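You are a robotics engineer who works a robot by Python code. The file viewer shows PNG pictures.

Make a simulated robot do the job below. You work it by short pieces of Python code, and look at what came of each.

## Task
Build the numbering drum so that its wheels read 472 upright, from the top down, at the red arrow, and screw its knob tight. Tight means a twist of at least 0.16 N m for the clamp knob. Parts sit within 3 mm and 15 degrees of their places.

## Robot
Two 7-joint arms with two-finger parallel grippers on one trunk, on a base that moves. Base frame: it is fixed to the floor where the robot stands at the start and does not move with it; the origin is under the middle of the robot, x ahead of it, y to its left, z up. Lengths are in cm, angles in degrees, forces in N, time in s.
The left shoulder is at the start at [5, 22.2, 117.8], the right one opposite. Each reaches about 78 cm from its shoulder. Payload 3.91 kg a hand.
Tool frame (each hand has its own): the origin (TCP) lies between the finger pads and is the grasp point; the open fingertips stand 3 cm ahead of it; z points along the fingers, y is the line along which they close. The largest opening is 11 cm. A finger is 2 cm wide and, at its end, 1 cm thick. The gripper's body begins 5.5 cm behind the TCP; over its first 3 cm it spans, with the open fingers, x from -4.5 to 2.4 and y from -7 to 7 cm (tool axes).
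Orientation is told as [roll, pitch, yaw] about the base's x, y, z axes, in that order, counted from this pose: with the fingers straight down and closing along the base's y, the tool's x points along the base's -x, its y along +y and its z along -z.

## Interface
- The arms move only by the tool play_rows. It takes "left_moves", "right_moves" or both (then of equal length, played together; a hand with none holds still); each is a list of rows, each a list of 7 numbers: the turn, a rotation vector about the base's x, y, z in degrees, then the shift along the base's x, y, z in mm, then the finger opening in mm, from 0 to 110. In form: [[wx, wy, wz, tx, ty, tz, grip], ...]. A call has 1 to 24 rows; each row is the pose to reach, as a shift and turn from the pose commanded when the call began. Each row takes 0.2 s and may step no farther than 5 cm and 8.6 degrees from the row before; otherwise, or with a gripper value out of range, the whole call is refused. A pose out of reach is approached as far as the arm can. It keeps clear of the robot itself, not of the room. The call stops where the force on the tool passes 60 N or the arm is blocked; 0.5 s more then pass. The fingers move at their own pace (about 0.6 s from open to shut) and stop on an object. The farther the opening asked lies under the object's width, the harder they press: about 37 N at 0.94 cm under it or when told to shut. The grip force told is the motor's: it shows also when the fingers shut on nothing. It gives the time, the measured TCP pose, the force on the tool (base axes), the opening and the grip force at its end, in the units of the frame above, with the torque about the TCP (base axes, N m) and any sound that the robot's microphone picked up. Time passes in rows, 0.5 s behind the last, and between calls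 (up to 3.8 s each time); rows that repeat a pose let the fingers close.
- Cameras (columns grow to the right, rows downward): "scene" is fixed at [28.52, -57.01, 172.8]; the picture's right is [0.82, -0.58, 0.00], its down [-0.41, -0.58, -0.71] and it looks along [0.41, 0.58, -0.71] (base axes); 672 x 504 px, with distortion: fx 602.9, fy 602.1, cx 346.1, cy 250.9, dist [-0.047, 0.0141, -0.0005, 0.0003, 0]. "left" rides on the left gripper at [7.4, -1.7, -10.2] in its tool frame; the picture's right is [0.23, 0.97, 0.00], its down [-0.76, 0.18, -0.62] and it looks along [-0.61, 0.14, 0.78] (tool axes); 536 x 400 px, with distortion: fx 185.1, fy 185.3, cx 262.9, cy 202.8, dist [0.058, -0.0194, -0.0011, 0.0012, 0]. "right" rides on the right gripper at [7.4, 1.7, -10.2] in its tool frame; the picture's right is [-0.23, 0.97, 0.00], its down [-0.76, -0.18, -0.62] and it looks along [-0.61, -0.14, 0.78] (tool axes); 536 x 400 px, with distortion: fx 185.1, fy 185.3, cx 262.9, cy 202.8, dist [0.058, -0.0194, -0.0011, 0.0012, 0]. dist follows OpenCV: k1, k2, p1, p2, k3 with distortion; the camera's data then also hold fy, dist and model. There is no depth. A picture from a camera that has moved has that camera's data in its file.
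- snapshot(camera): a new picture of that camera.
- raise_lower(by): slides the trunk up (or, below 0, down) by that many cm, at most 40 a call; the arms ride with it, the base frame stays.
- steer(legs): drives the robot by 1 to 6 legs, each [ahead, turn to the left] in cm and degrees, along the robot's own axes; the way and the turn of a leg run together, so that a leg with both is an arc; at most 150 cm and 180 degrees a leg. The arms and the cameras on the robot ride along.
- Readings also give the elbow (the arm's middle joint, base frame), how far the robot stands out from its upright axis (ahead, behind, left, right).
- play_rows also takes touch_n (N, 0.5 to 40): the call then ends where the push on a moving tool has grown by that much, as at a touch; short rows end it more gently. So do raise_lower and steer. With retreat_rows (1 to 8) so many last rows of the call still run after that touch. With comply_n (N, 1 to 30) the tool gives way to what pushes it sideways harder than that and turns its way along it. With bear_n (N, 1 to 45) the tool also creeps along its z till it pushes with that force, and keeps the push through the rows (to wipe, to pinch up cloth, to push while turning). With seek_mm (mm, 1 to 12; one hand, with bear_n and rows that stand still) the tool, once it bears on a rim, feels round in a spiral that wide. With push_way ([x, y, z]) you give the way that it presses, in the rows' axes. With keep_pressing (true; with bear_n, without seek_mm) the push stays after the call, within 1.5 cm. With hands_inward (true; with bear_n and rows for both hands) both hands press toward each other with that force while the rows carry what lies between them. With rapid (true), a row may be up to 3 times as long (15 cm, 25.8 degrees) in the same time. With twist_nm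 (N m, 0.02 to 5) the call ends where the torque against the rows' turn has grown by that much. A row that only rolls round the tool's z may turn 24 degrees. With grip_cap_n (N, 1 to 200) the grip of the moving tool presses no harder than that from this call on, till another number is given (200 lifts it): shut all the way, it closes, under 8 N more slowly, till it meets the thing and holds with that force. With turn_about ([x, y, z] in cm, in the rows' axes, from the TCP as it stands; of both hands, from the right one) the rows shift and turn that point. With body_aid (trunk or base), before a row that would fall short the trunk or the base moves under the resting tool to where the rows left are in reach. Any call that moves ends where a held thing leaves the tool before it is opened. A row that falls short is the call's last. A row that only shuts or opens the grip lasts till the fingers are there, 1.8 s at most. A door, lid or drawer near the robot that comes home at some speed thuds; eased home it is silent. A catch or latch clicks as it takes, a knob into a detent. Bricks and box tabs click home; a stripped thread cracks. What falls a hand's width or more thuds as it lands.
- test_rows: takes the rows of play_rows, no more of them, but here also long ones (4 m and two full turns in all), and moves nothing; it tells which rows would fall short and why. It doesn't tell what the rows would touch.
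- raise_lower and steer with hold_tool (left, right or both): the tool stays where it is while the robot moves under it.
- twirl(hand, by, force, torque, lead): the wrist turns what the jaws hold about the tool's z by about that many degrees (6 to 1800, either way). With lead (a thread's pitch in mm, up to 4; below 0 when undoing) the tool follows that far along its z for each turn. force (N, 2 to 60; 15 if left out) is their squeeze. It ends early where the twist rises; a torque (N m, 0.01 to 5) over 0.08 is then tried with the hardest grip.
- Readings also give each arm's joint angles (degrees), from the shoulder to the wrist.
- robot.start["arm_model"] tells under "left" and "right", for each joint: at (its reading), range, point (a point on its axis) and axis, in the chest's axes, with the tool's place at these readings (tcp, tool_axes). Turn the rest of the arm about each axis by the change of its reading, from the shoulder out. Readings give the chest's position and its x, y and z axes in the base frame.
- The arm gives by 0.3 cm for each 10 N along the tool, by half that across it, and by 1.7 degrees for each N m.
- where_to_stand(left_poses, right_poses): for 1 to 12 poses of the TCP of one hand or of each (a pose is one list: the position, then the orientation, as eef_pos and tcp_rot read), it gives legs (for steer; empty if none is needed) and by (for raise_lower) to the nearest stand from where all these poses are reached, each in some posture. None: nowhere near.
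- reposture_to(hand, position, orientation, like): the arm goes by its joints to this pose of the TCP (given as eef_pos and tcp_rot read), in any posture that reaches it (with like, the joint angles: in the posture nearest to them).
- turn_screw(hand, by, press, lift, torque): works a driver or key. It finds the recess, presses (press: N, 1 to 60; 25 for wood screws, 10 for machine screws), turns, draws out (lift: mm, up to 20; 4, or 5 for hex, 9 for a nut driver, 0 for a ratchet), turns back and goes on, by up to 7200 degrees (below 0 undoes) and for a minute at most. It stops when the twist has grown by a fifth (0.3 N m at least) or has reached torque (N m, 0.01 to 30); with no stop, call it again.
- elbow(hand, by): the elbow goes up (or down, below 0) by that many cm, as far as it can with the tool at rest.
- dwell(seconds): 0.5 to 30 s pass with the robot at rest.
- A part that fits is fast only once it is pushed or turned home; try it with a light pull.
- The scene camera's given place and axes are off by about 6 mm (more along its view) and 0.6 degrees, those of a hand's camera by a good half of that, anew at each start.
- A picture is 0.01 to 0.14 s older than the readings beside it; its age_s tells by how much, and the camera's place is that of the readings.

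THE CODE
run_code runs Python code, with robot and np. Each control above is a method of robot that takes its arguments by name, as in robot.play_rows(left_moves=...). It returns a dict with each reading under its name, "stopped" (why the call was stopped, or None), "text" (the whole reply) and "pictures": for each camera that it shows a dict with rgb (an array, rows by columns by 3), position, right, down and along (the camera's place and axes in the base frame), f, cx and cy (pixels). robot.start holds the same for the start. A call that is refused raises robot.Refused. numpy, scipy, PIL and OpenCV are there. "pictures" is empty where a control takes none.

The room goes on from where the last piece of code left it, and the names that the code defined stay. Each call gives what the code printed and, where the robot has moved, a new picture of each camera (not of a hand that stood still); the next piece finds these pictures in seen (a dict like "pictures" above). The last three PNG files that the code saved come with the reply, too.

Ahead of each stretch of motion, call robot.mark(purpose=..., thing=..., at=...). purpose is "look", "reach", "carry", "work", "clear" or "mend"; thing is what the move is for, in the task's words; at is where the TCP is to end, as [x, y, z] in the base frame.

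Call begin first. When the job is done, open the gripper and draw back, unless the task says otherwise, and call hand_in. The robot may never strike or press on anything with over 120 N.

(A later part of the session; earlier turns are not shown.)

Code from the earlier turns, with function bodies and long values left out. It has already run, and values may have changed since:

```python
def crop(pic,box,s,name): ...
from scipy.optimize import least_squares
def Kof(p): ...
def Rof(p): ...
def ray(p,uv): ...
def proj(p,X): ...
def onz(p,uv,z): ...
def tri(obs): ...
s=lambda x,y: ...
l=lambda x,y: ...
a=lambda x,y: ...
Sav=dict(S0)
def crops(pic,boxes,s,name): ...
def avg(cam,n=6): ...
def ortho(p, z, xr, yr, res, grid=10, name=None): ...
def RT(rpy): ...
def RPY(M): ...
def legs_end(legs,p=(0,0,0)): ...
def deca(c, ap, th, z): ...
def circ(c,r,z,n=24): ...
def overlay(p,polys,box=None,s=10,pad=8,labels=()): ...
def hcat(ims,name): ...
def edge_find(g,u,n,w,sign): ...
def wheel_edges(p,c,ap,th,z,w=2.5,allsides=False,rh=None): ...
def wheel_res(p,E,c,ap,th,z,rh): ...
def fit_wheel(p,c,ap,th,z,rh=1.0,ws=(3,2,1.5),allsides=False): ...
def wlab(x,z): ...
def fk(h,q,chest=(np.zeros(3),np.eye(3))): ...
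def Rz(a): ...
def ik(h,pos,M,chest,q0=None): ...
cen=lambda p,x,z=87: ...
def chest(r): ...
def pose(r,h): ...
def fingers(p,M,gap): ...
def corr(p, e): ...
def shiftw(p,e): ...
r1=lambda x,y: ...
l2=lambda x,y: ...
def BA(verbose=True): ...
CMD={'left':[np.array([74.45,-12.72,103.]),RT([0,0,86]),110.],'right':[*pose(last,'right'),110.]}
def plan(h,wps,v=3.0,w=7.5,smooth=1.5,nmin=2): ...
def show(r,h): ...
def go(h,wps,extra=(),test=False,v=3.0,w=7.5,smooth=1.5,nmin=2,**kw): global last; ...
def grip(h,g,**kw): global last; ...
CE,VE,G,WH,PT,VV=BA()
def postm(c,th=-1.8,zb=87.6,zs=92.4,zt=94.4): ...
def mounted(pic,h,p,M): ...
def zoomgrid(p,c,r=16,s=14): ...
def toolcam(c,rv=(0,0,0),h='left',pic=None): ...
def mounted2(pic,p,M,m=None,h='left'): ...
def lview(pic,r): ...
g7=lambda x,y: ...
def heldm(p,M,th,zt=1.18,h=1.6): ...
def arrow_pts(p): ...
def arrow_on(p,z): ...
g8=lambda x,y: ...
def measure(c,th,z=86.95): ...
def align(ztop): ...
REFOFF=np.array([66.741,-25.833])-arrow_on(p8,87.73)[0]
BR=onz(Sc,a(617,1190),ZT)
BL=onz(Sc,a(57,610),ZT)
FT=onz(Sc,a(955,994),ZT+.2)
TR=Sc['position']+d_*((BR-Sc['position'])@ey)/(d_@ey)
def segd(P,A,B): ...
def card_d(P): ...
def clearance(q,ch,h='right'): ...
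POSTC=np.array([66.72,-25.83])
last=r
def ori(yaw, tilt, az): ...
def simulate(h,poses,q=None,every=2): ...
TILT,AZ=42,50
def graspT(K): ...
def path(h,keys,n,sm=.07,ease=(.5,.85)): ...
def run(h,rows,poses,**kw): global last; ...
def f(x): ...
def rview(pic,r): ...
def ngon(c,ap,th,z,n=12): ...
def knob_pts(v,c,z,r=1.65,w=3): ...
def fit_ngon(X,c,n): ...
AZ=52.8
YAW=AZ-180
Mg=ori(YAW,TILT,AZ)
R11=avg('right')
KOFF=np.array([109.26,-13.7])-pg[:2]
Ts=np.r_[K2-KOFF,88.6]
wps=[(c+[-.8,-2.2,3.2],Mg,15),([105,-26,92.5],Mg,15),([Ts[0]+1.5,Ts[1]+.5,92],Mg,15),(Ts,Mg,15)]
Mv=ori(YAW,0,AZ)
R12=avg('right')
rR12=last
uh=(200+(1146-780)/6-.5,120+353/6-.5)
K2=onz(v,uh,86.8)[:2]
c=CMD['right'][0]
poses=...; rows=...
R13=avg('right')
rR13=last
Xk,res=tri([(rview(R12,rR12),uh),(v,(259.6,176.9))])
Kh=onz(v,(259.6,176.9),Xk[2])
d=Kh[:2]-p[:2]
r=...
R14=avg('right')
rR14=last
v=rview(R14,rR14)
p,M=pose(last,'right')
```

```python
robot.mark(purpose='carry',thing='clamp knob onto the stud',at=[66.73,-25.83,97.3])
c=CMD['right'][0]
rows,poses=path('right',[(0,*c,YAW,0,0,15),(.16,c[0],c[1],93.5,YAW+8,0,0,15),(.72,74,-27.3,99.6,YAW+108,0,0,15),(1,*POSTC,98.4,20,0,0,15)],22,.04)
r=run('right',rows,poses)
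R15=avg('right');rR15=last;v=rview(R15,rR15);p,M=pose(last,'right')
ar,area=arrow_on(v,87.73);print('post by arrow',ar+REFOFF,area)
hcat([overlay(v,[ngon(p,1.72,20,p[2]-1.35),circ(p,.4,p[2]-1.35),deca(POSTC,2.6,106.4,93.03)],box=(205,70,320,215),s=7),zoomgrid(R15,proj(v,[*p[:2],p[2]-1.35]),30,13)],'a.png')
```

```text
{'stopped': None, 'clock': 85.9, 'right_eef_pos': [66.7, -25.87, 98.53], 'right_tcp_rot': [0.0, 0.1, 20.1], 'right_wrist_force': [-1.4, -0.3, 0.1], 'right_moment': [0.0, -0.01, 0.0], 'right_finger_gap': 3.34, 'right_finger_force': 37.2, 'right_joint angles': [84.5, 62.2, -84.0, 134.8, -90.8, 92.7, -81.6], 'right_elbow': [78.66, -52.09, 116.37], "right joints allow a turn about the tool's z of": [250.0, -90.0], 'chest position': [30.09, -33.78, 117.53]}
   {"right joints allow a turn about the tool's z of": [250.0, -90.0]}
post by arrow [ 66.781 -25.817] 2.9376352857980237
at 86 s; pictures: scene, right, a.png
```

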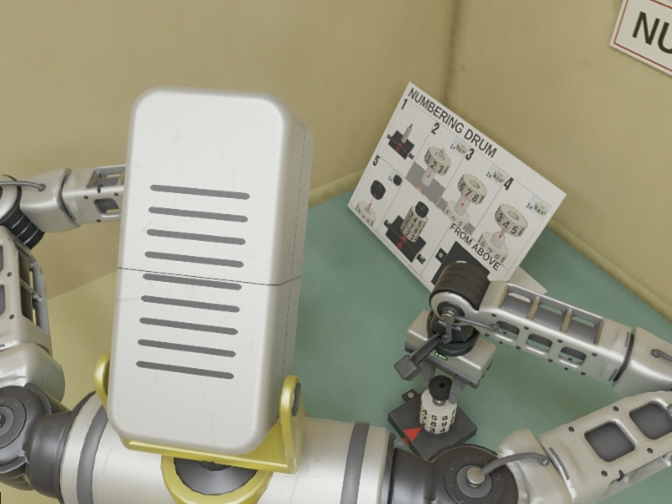

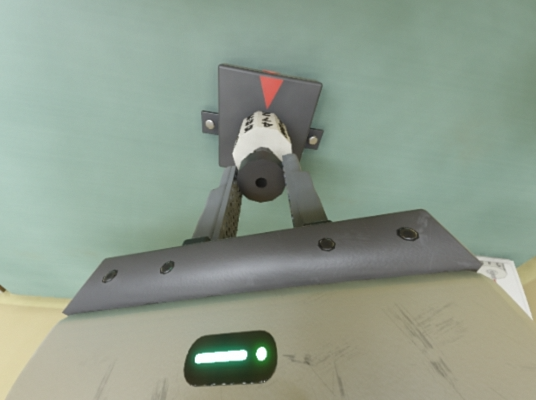

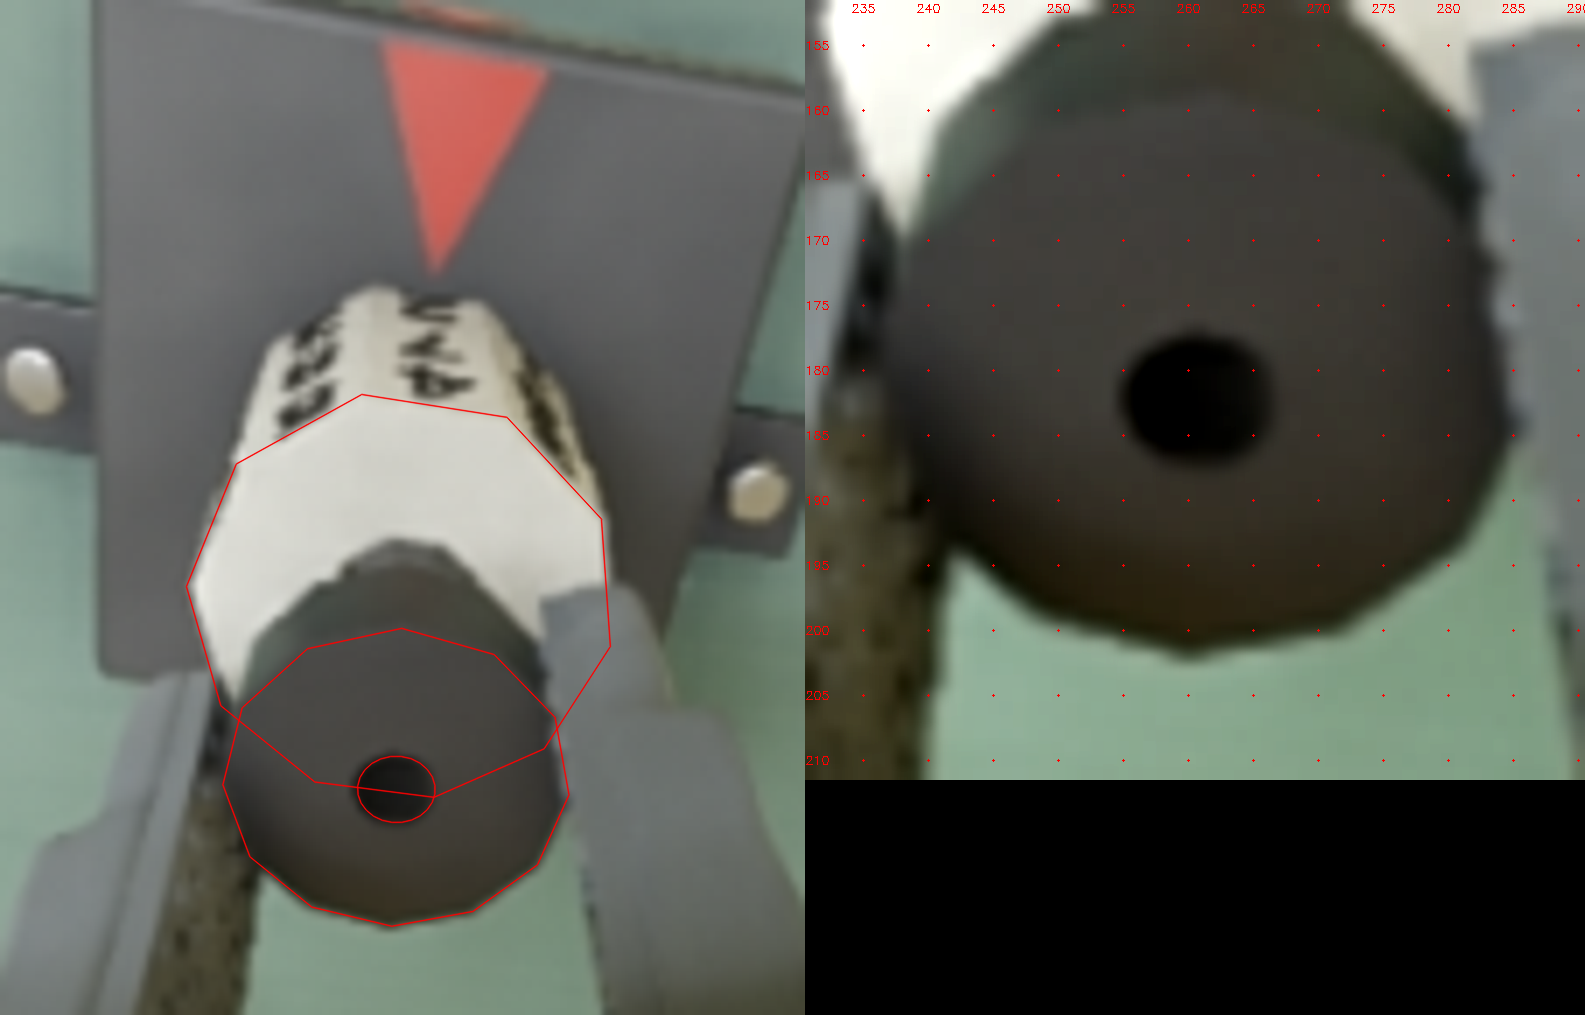

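```python
c=CMD['right'][0][:2]+[.06,.04];M20=ori(20,0,0)
r=go('right',[([*c,97.9],M20,15),([*c,96.2],M20,15)],v=.22,smooth=.1,touch_n=4)
def look_knob(name='a.png'):
    Rx=avg('right');v=rview(Rx,last);p,M=pose(last,'right');Lx=lview(avg('left'),last);Sx=corr(avg('scene'),CE['scene'])
    yaw=last['right_tcp_rot'][2]
    mod=[ngon(p,1.72,yaw,p[2]-1.35),ngon(p,1.72,yaw,p[2]-2.95),deca(POSTC,2.6,106.4,93.03)]
    hcat([overlay(v,mod,box=(205,95,320,225),s=6),overlay(Sx,[],box=(410,372,466,440),s=11),overlay(Lx,[],box=(0,30,70,125),s=8)],name)
    return v
v=look_knob()
```

```text
{'stopped': "stopped in row 9 (right hand): the force on the tool changed by as much as was asked; the commanded pose now lies on the row's line, as far along as the tool got", 'clock': 88.2, 'right_eef_pos': [66.82, -25.79, 97.22], 'right_tcp_rot': [-0.2, 0.1, 19.9], 'right_wrist_force': [0.4, -0.1, 1.2], 'right_moment': [0.0, 0.04, 0.04], 'right_finger_gap': 3.34, 'right_finger_force': 36.9, 'right_joint angles': [82.7, 62.1, -85.0, 134.7, -93.4, 91.4, -81.6], 'right_elbow': [78.6, -52.12, 115.72], "right joints allow a turn about the tool's z of": [250.0, -90.0], 'chest position': [30.09, -33.79, 117.52]}
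   {"right joints allow a turn about the tool's z of": [250.0, -90.0], 'stopped in row 9 (right hand)': "the force on the tool changed by as much as was asked; the commanded pose now lies on the row's line, as far along as the tool got"}
at 88 s; pictures: scene, right, a.png
```

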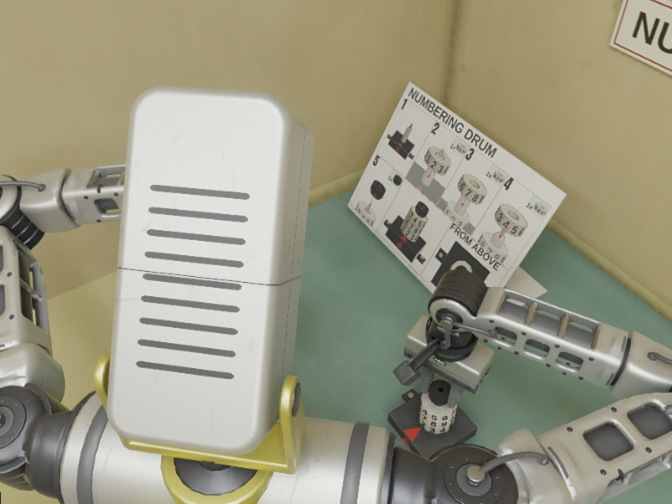

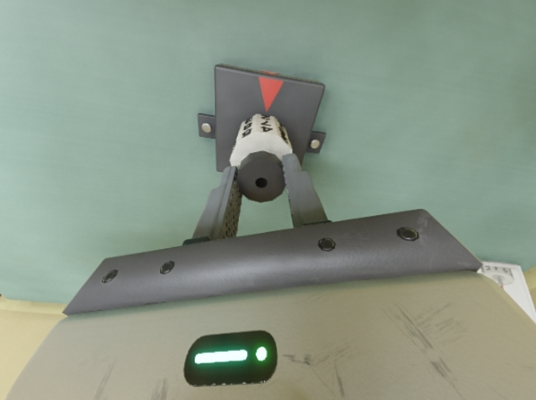

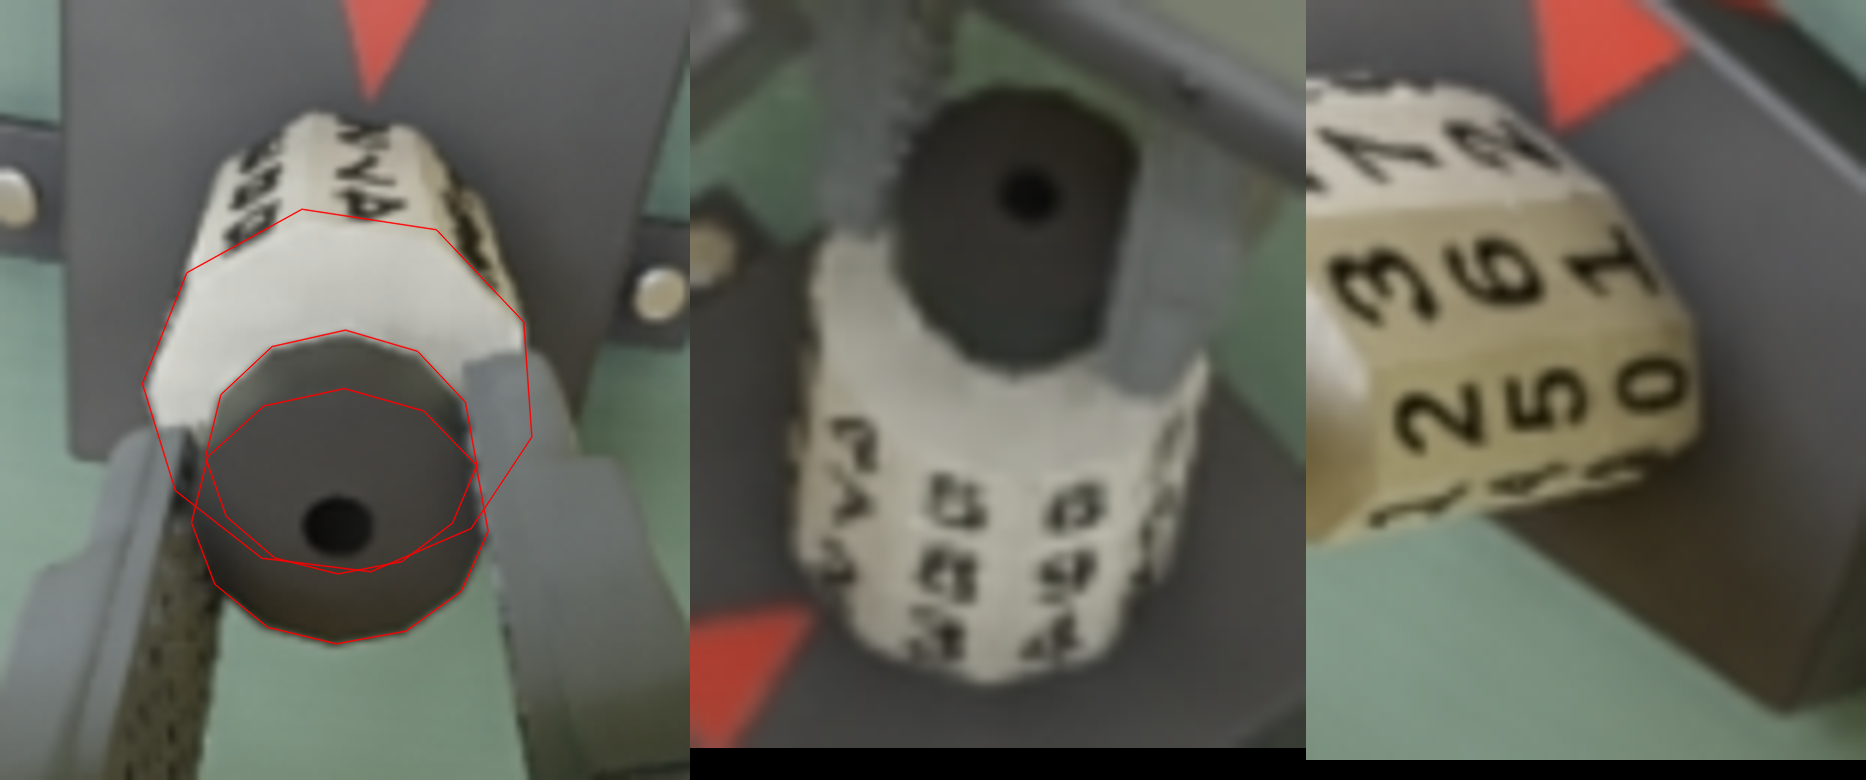

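```python
def top_wheel(v,z=93.03,c=POSTC):
    x=np.array([c[0],c[1],106.4]);p=v['position']
    for w in (4,2):
        E=[e for e in wheel_edges(v,x[:2],2.6,x[2],z,w,True) if np.cos(np.radians(x[2]+36*e[0]-np.degrees(np.arctan2(p[1]-x[1],p[0]-x[0]))))>.1]
        x=least_squares(lambda x:wheel_res(v,E,x[:2],2.6,x[2],z,1),x,loss='soft_l1',f_scale=.02).x
    return x
p,M=pose(last,'right')
print('wheel',top_wheel(v),'arrow',arrow_on(v,87.73)[0]+REFOFF,'knob',onz(v,(260.9,182.2),p[2]-1.35))
v15=rview(R15,rR15);print('before',top_wheel(v15),onz(v15,(260.9,182.2),98.53-1.35))
```

```text
wheel [ 66.754 -25.779 110.296] arrow [ 66.891 -25.837] knob [ 66.81  -25.812  95.87 ]
before [ 66.667 -25.789 107.194] [ 66.689 -25.888  97.18 ]
at 88 s; pictures: none, as the robot has not moved
```

```python
robot.mark(purpose='work',thing='clamp knob (screw it down)',at=[66.82,-25.8,96.15])
ang=[-10]+list(np.arange(-30,-231,-20))+[-240]
rows=[[0,0,float(a_),0,0,0,15] for a_ in ang];rows=[[0,0,0,0,0,0,15]]*2+rows
print(robot.test_rows(right_moves=rows)['text'])
r=robot.play_rows(right_moves=rows,bear_n=5,twist_nm=.2);last=r;show(r,'right');CMD['right']=[*pose(r,'right'),15]
v=look_knob()
```

```text
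every row is in reach
{'stopped': None, 'clock': 91.7, 'right_eef_pos': [66.9, -25.77, 96.5], 'right_tcp_rot': [0.0, 0.1, 139.9], 'right_wrist_force': [1.4, 1.6, 5.4], 'right_moment': [-0.1, 0.08, 0.05], 'right_finger_gap': 3.32, 'right_finger_force': 37.1, 'right_joint angles': [70.7, 61.2, -73.5, 134.5, -97.1, 96.1, 157.6], 'right_elbow': [78.16, -52.15, 112.46], "right joints allow a turn about the tool's z of": [10.0, -330.0], 'chest position': [30.09, -33.77, 117.53]}
   {"right joints allow a turn about the tool's z of": [10.0, -330.0]}
at 92 s; pictures: scene, right, a.png
```

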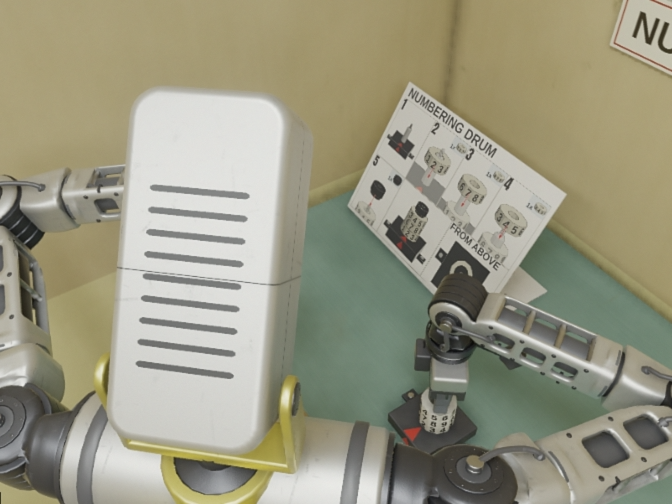

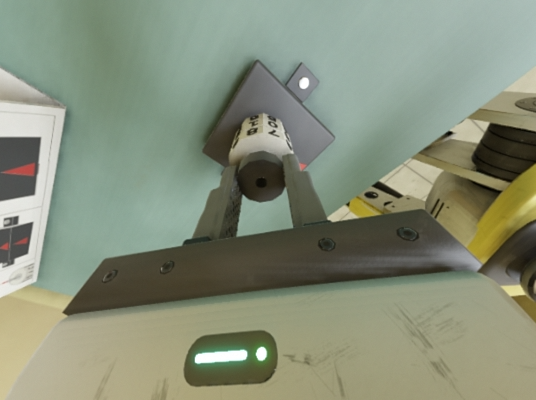

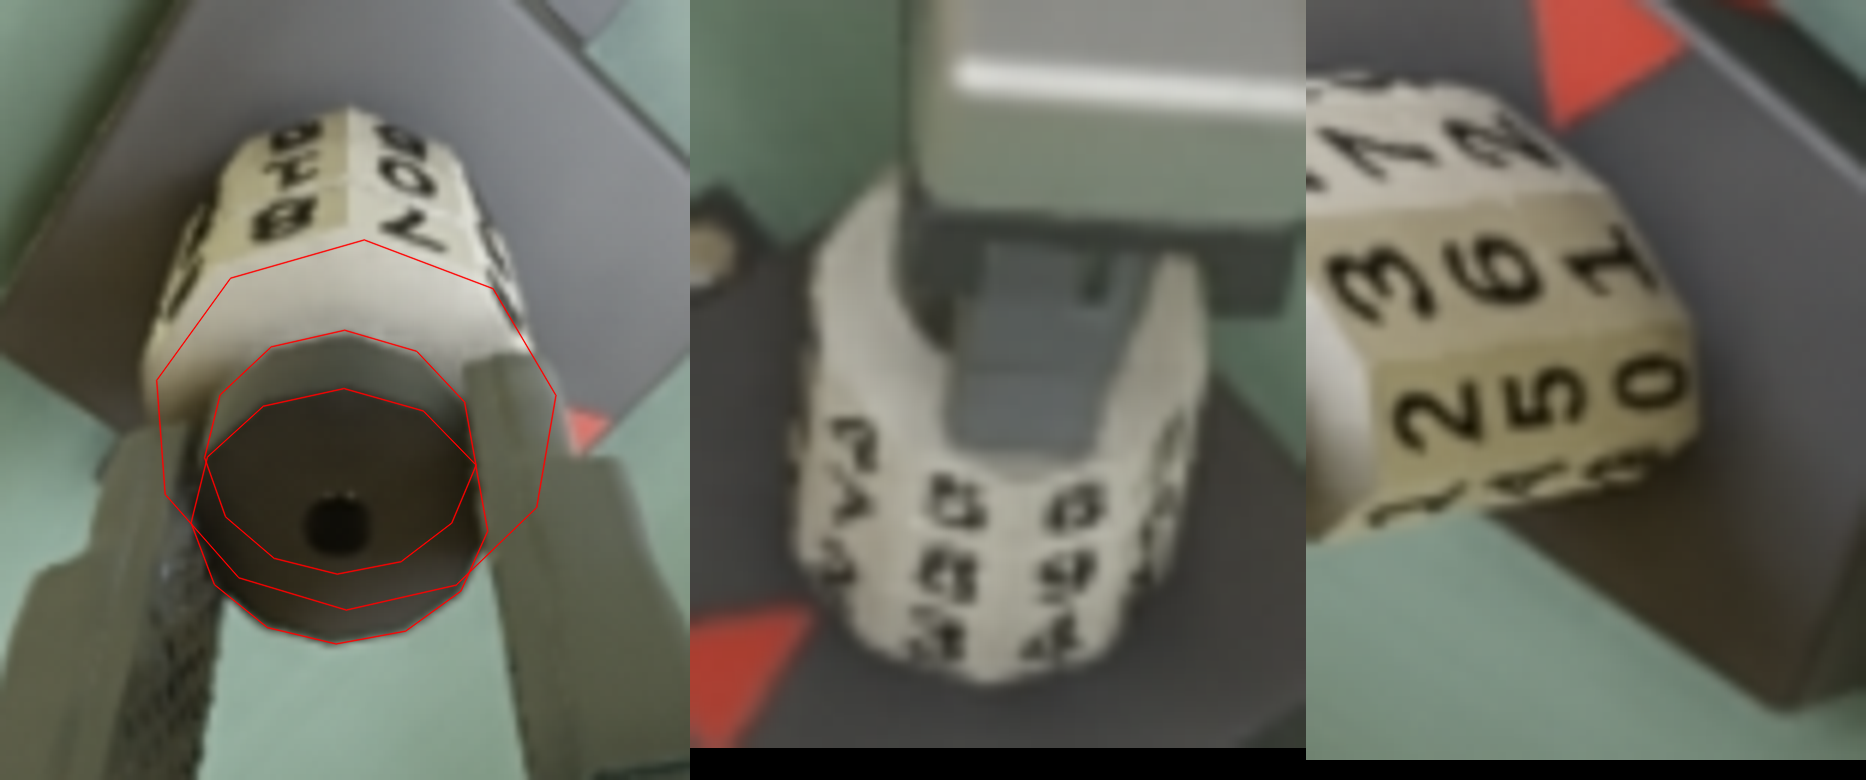

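```python
robot.mark(purpose='work',thing='clamp knob (screw it tight)',at=[66.85,-25.8,96.15])
r=robot.twirl(hand='right',by=1080,force=20,torque=0.24,lead=1.5);last=r;print(r['text']);CMD['right']=[*pose(r,'right'),r['right_finger_gap']*10]
v=look_knob()
```

```text
clock: 139.9
left_eef_pos: [48.86, -0.87, 107.64]
left_tcp_rot: [0.1, 0.3, 33.5]
left_wrist_force: [0.3, -0.3, -0.3]
left_mean force: [-0.08, -0.35, -0.09]
left_moment: [-0.03, -0.02, 0.02]
left_finger_gap: 7.03
left_finger_force: 0.0
left_joint angles: [102.4, 33.9, -85.6, 113.4, 104.2, -96.4, 68.3]
left_elbow: [24.69, 13.58, 123.3]
right_eef_pos: [66.93, -25.84, 96.03]
right_tcp_rot: [0.0, -0.2, -40.4]
right_wrist_force: [-0.3, 0.5, 0.3]
right_mean force: [-0.75, -0.26, -0.15]
right_moment: [0.01, 0.0, -0.01]
right_finger_gap: 5.19
right_finger_force: 0.1
right_joint angles: [55.8, 58.0, -58.0, 134.3, -101.3, 103.6, -23.7]
right_elbow: [77.18, -52.04, 108.75]
trunk travel left (down, up): [-41.7, 6.6]
robot x, y, heading: [30.22, -33.71, 45.6]
stands out: [41.4, 29.3, 43.1, 53.2]
chest position: [30.1, -33.78, 117.52]
chest axes: [[0.6958, 0.7182, 0.0], [-0.7182, 0.6958, 0.0], [0.0, 0.0, 1.0]]
fingers rolled: 1080.0
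strokes: 8
at 140 s; pictures: scene, right, a.png
```

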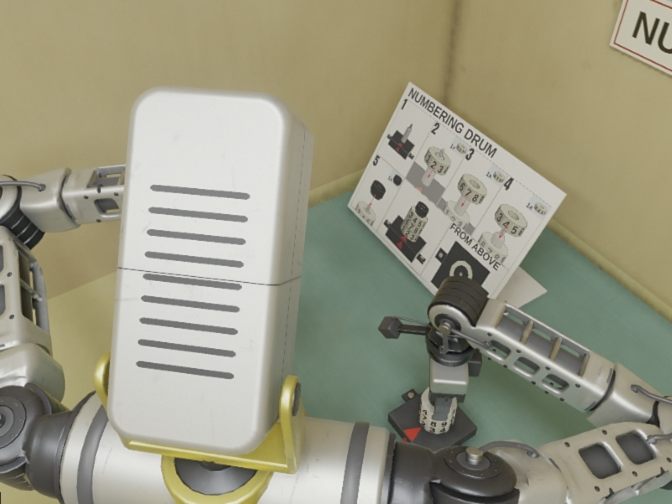

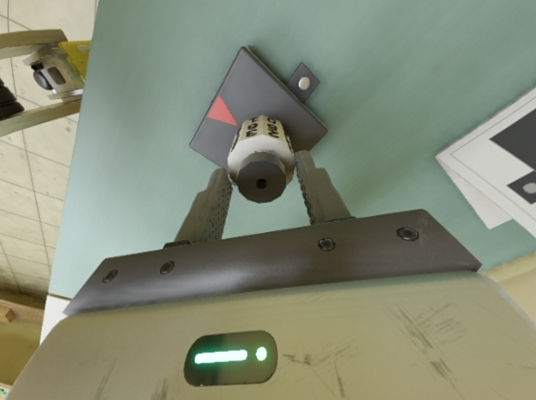

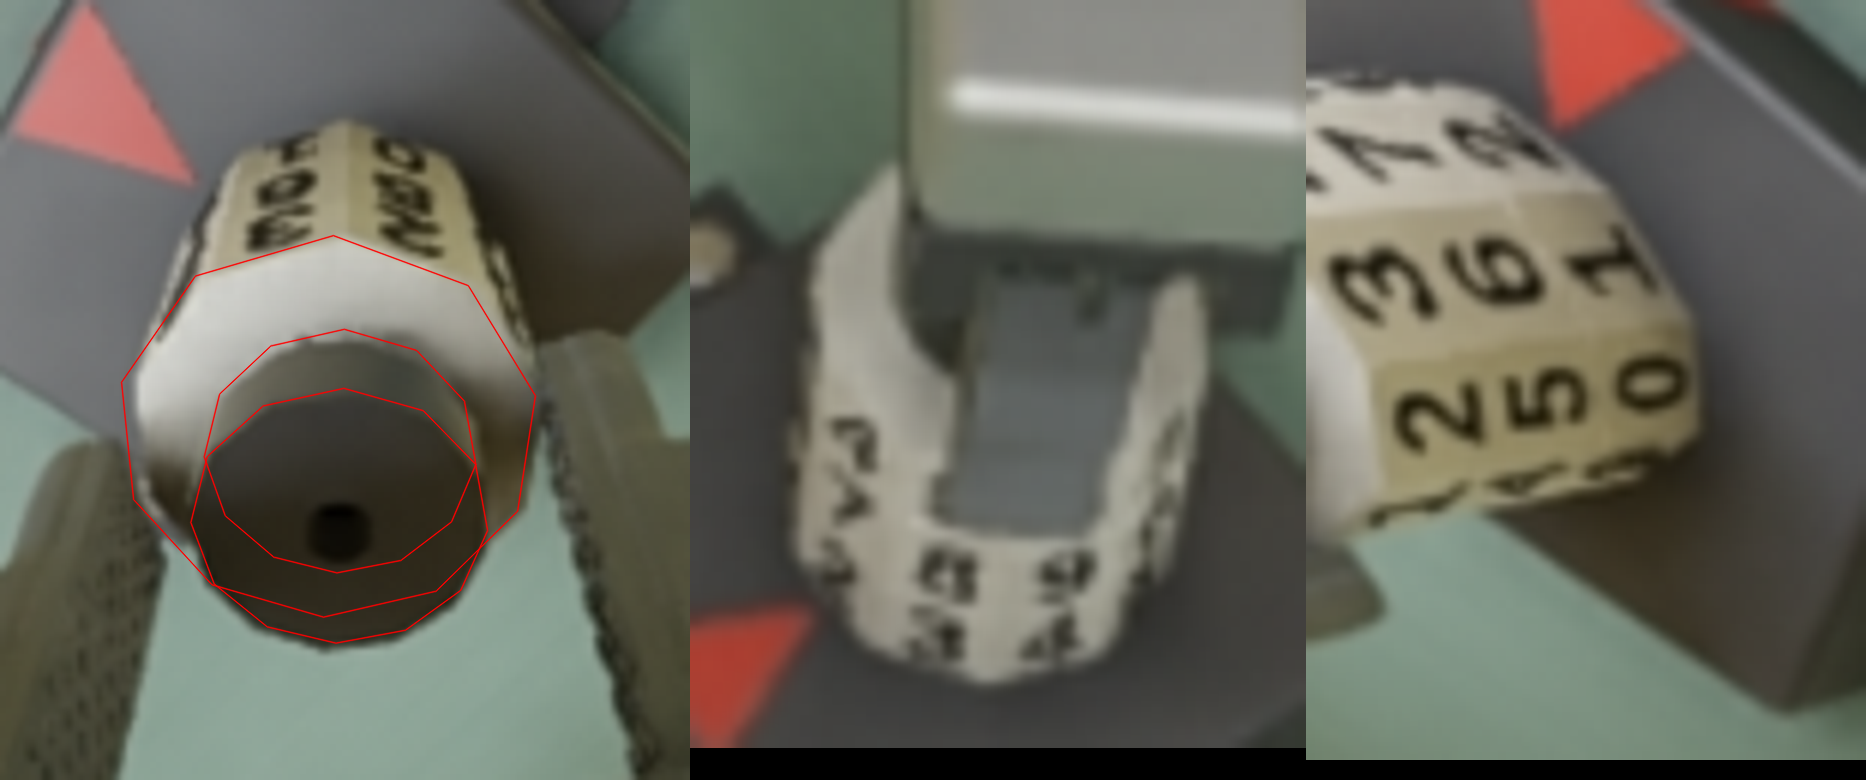

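```python
robot.mark(purpose='work',thing='clamp knob (screw it tight)',at=[66.88,-25.83,96.0])
r=robot.twirl(hand='right',by=540,force=20,torque=0.24,lead=0.8);last=r;print(r['text']);CMD['right']=[*pose(r,'right'),r['right_finger_gap']*10]
v=look_knob()
```

```text
clock: 155.2
left_eef_pos: [48.86, -0.87, 107.64]
left_tcp_rot: [0.1, 0.3, 33.5]
left_wrist_force: [-0.8, 0.2, 0.0]
left_mean force: [-0.11, 0.09, -0.07]
left_moment: [-0.02, 0.01, -0.01]
left_finger_gap: 7.03
left_finger_force: 0.1
left_joint angles: [102.4, 33.9, -85.6, 113.4, 104.2, -96.4, 68.3]
left_elbow: [24.69, 13.58, 123.3]
right_eef_pos: [66.89, -25.81, 95.97]
right_tcp_rot: [0.0, -0.2, -49.0]
right_wrist_force: [0.2, 0.6, 0.2]
right_mean force: [-0.34, 0.19, -0.25]
right_moment: [0.0, 0.01, -0.02]
right_finger_gap: 5.06
right_finger_force: 0.0
right_joint angles: [54.4, 57.5, -56.5, 134.3, -101.7, 104.4, -15.3]
right_elbow: [77.06, -51.7, 108.19]
trunk travel left (down, up): [-41.7, 6.6]
robot x, y, heading: [30.22, -33.71, 45.6]
stands out: [41.4, 29.3, 43.1, 53.1]
chest position: [30.1, -33.78, 117.52]
chest axes: [[0.6958, 0.7182, 0.0], [-0.7182, 0.6958, 0.0], [0.0, 0.0, 1.0]]
fingers rolled: 185.0
strokes: 4
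stopped: the twist at the wrist rose to the torque asked for
at 155 s; pictures: scene, right, a.png
```

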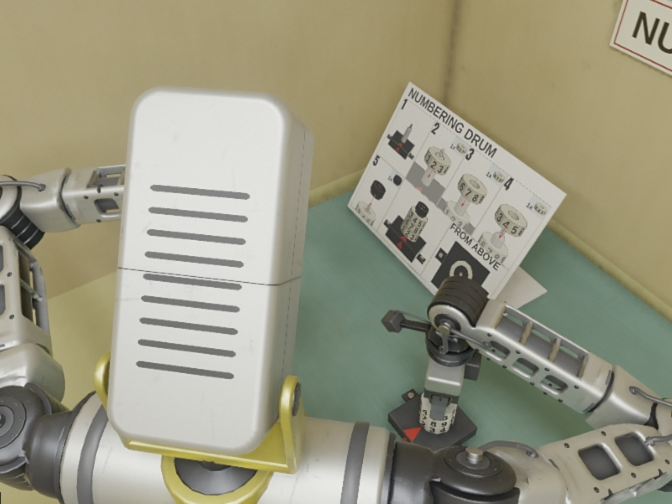

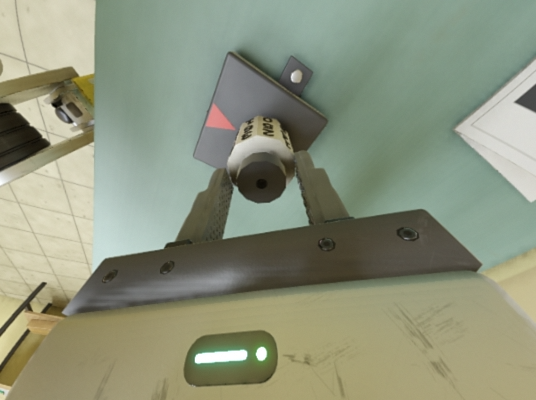

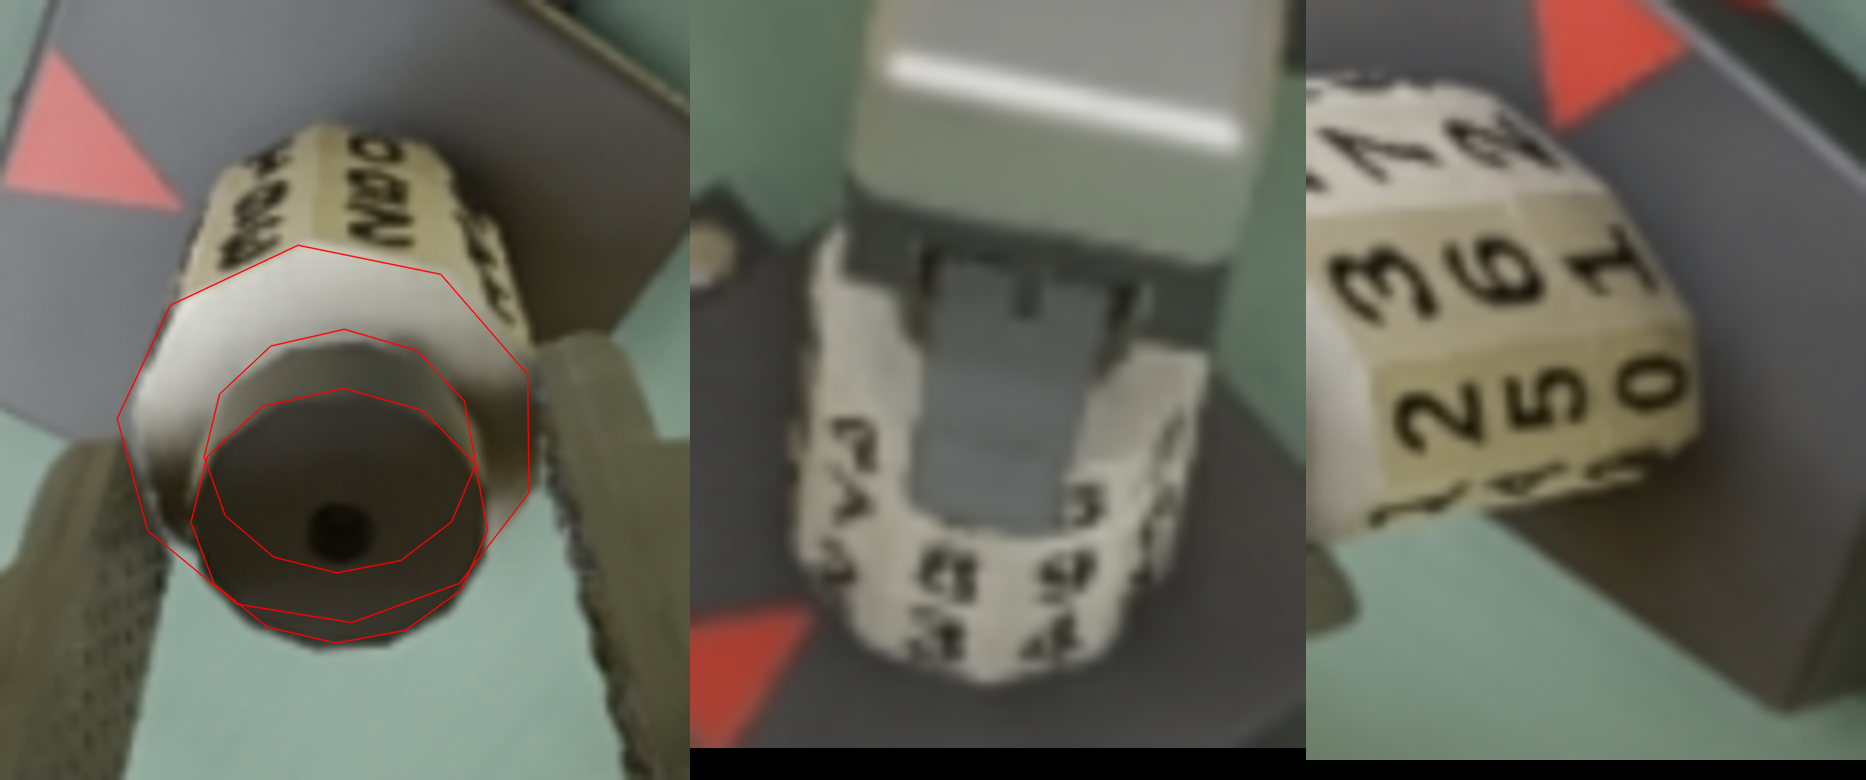

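```python
c,Mc,_=CMD['right']
robot.mark(purpose='clear',thing='clamp knob',at=[72,-29,110])
r=go('right',[(c+[0,0,5.5],Mc,75),([72,-29,110],Mc,80)])
Sx=corr(avg('scene'),CE['scene']);Rx=rview(avg('right'),last);Lx=lview(avg('left'),last)
PC=[66.77,-25.83]
mod=[deca(PC,2.6,106.4,87.65),deca(PC,2.6,106.4,93.05),circ(PC,1.76,93.05),circ(PC,1.76,94.7)]
hcat([overlay(Sx,[],box=(395,370,475,455),s=10),overlay(Sx,mod,box=(410,370,465,445),s=11)],'a.png')
hcat([overlay(Rx,mod,s=800,pad=25),overlay(Lx,[],box=(0,0,110,130),s=6)],'b.png')
dimg=np.abs(Sx['rgb'].astype(int)-Sav['rgb']).max(2)
hcat([overlay(Sx,[np.array([BL,BR,FT]),np.array([BR,TR])],box=(335,70,585,340),s=3.5)],'c.png')
```

```text
{'stopped': None, 'clock': 157.1, 'right_eef_pos': [71.63, -28.98, 110.05], 'right_tcp_rot': [0.2, -0.2, -48.9], 'right_wrist_force': [0.4, 0.0, -0.9], 'right_moment': [-0.03, 0.0, 0.03], 'right_finger_gap': 7.87, 'right_finger_force': 0.0, 'right_joint angles': [88.1, 67.6, -62.0, 126.6, -74.4, 111.3, -23.5], 'right_elbow': [78.02, -54.95, 118.18], "right joints allow a turn about the tool's z of": [190.0, -150.0], 'chest position': [30.25, -33.7, 117.64]}
   {"right joints allow a turn about the tool's z of": [190.0, -150.0]}
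at 157 s; pictures: scene, right, a.png, b.png, c.png
```

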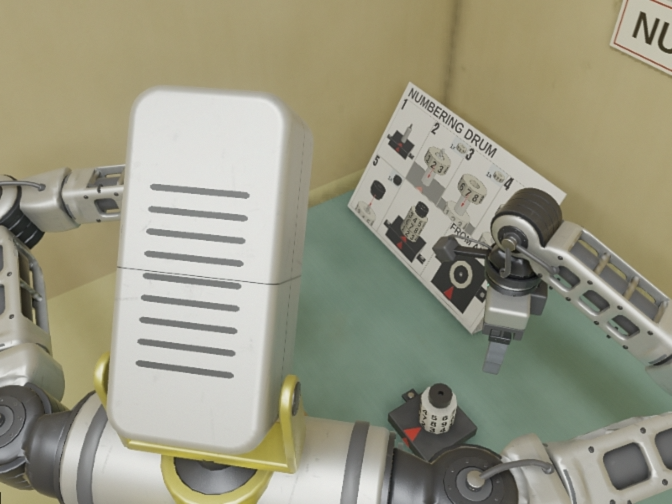

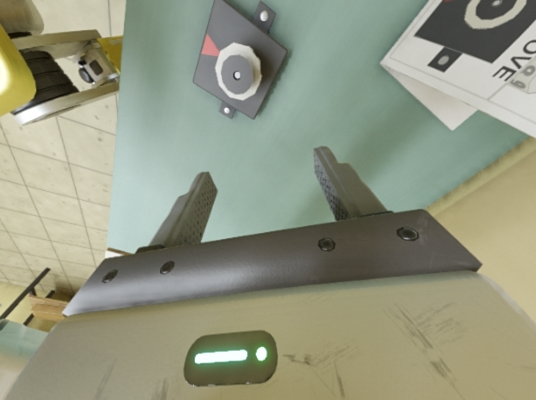

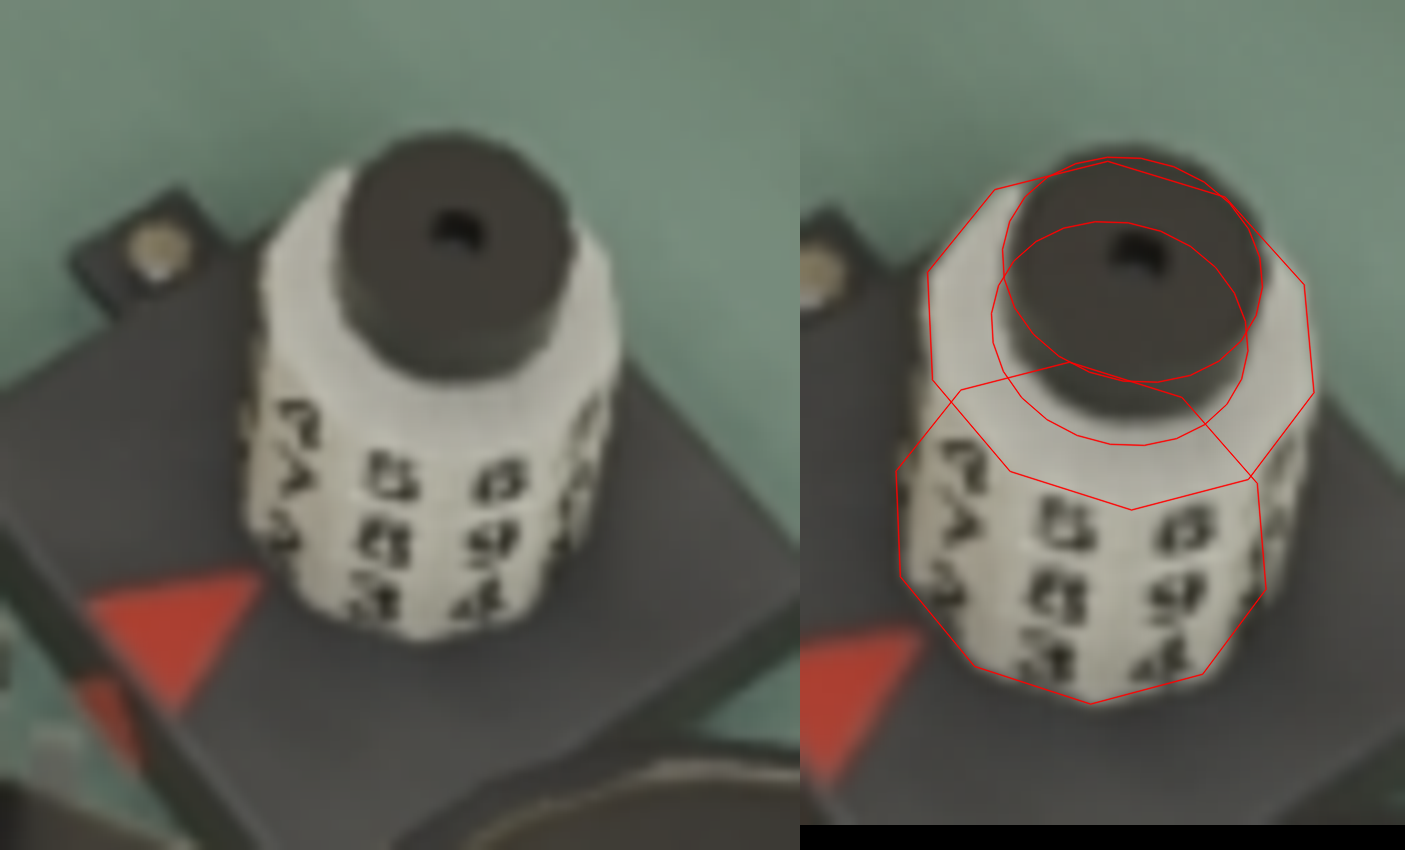

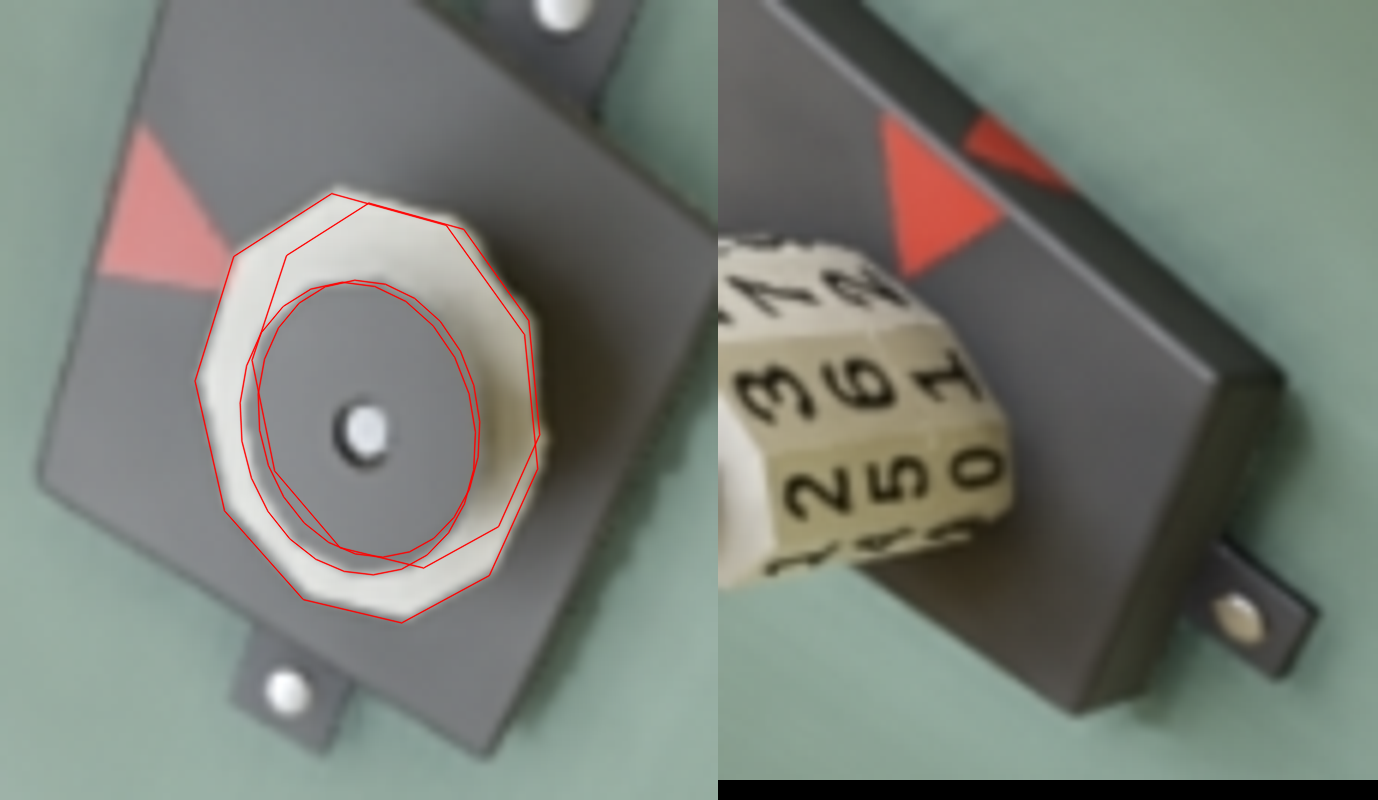

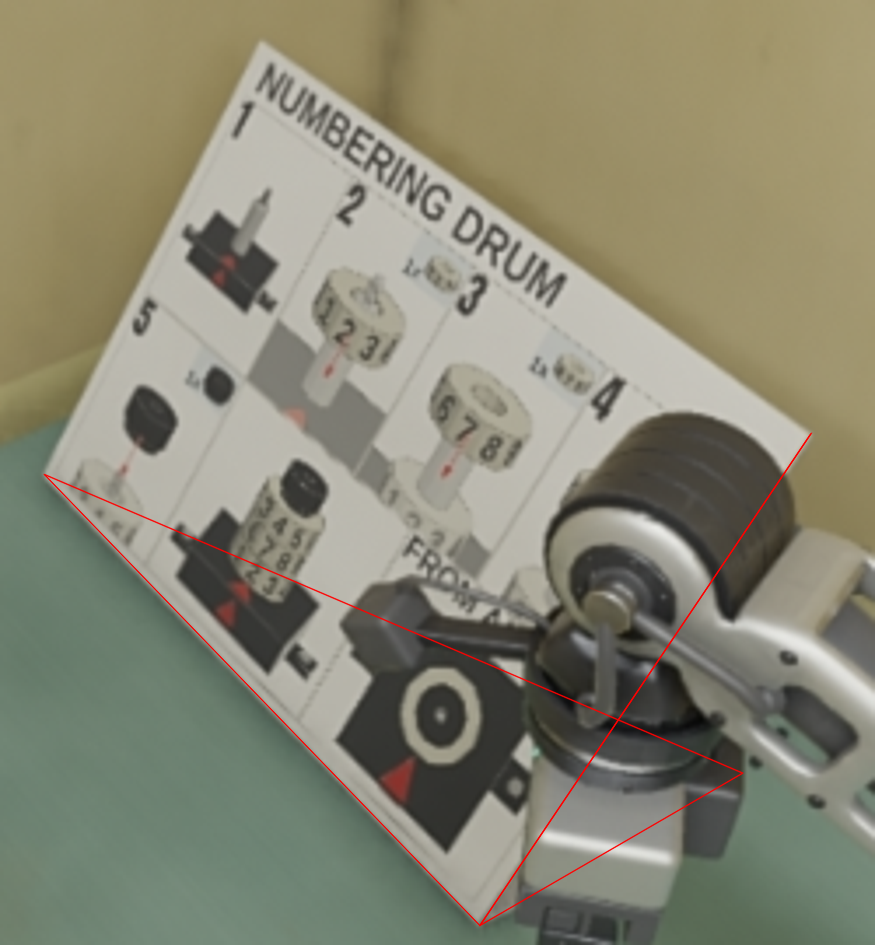

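```python
# v: the last close picture before drawing back
im=zoomgrid(v,(261,165),42,12)
g=lambda x,y:(205+x/6-.5,95+y/6-.5)
hcat([im,overlay(Sx,[],box=(418,378,462,420),s=20)],'a.png')
gl=v['rgb'].astype(float)@np.array([.299,.587,.114])
for u in (250,255,260,265,270): print(u,gl[128:166,u].round().astype(int))
```

```text
250 [ 45  98 144  77  87 143 115  81 128 167 195 204 200 199 197 195 192 190
 189 185 181 175 172 167 168 162 138 102  92  92  91  90  89  88  80  64
  54  54]
255 [158 161 162 163 164 165 167 180 199 203 199 199 196 194 191 187 184 180
 178 175 169 164 163 155 140  92  83  84  83  83  82  81  80  70  56  53
  54  54]
260 [144 146 146 149 149 150 150 163 190 200 196 195 192 189 185 181 178 173
 170 166 159 151 149 143  97  73  73  74  73  74  74  74  71  61  53  51
  51  50]
265 [ 84  61  87 113  55  31  65 119 159 189 191 189 186 183 179 175 173 171
 168 162 153 144 138 126  75  64  66  66  66  66  66  66  62  53  51  50
  49  48]
270 [ 52 106  67  33  68 132  99  54 112 154 179 185 181 179 177 174 172 168
 165 160 152 141 125 106  95  86  68  64  65  64  64  63  62  61  57  50
  48  48]
at 157 s; pictures: a.png
```

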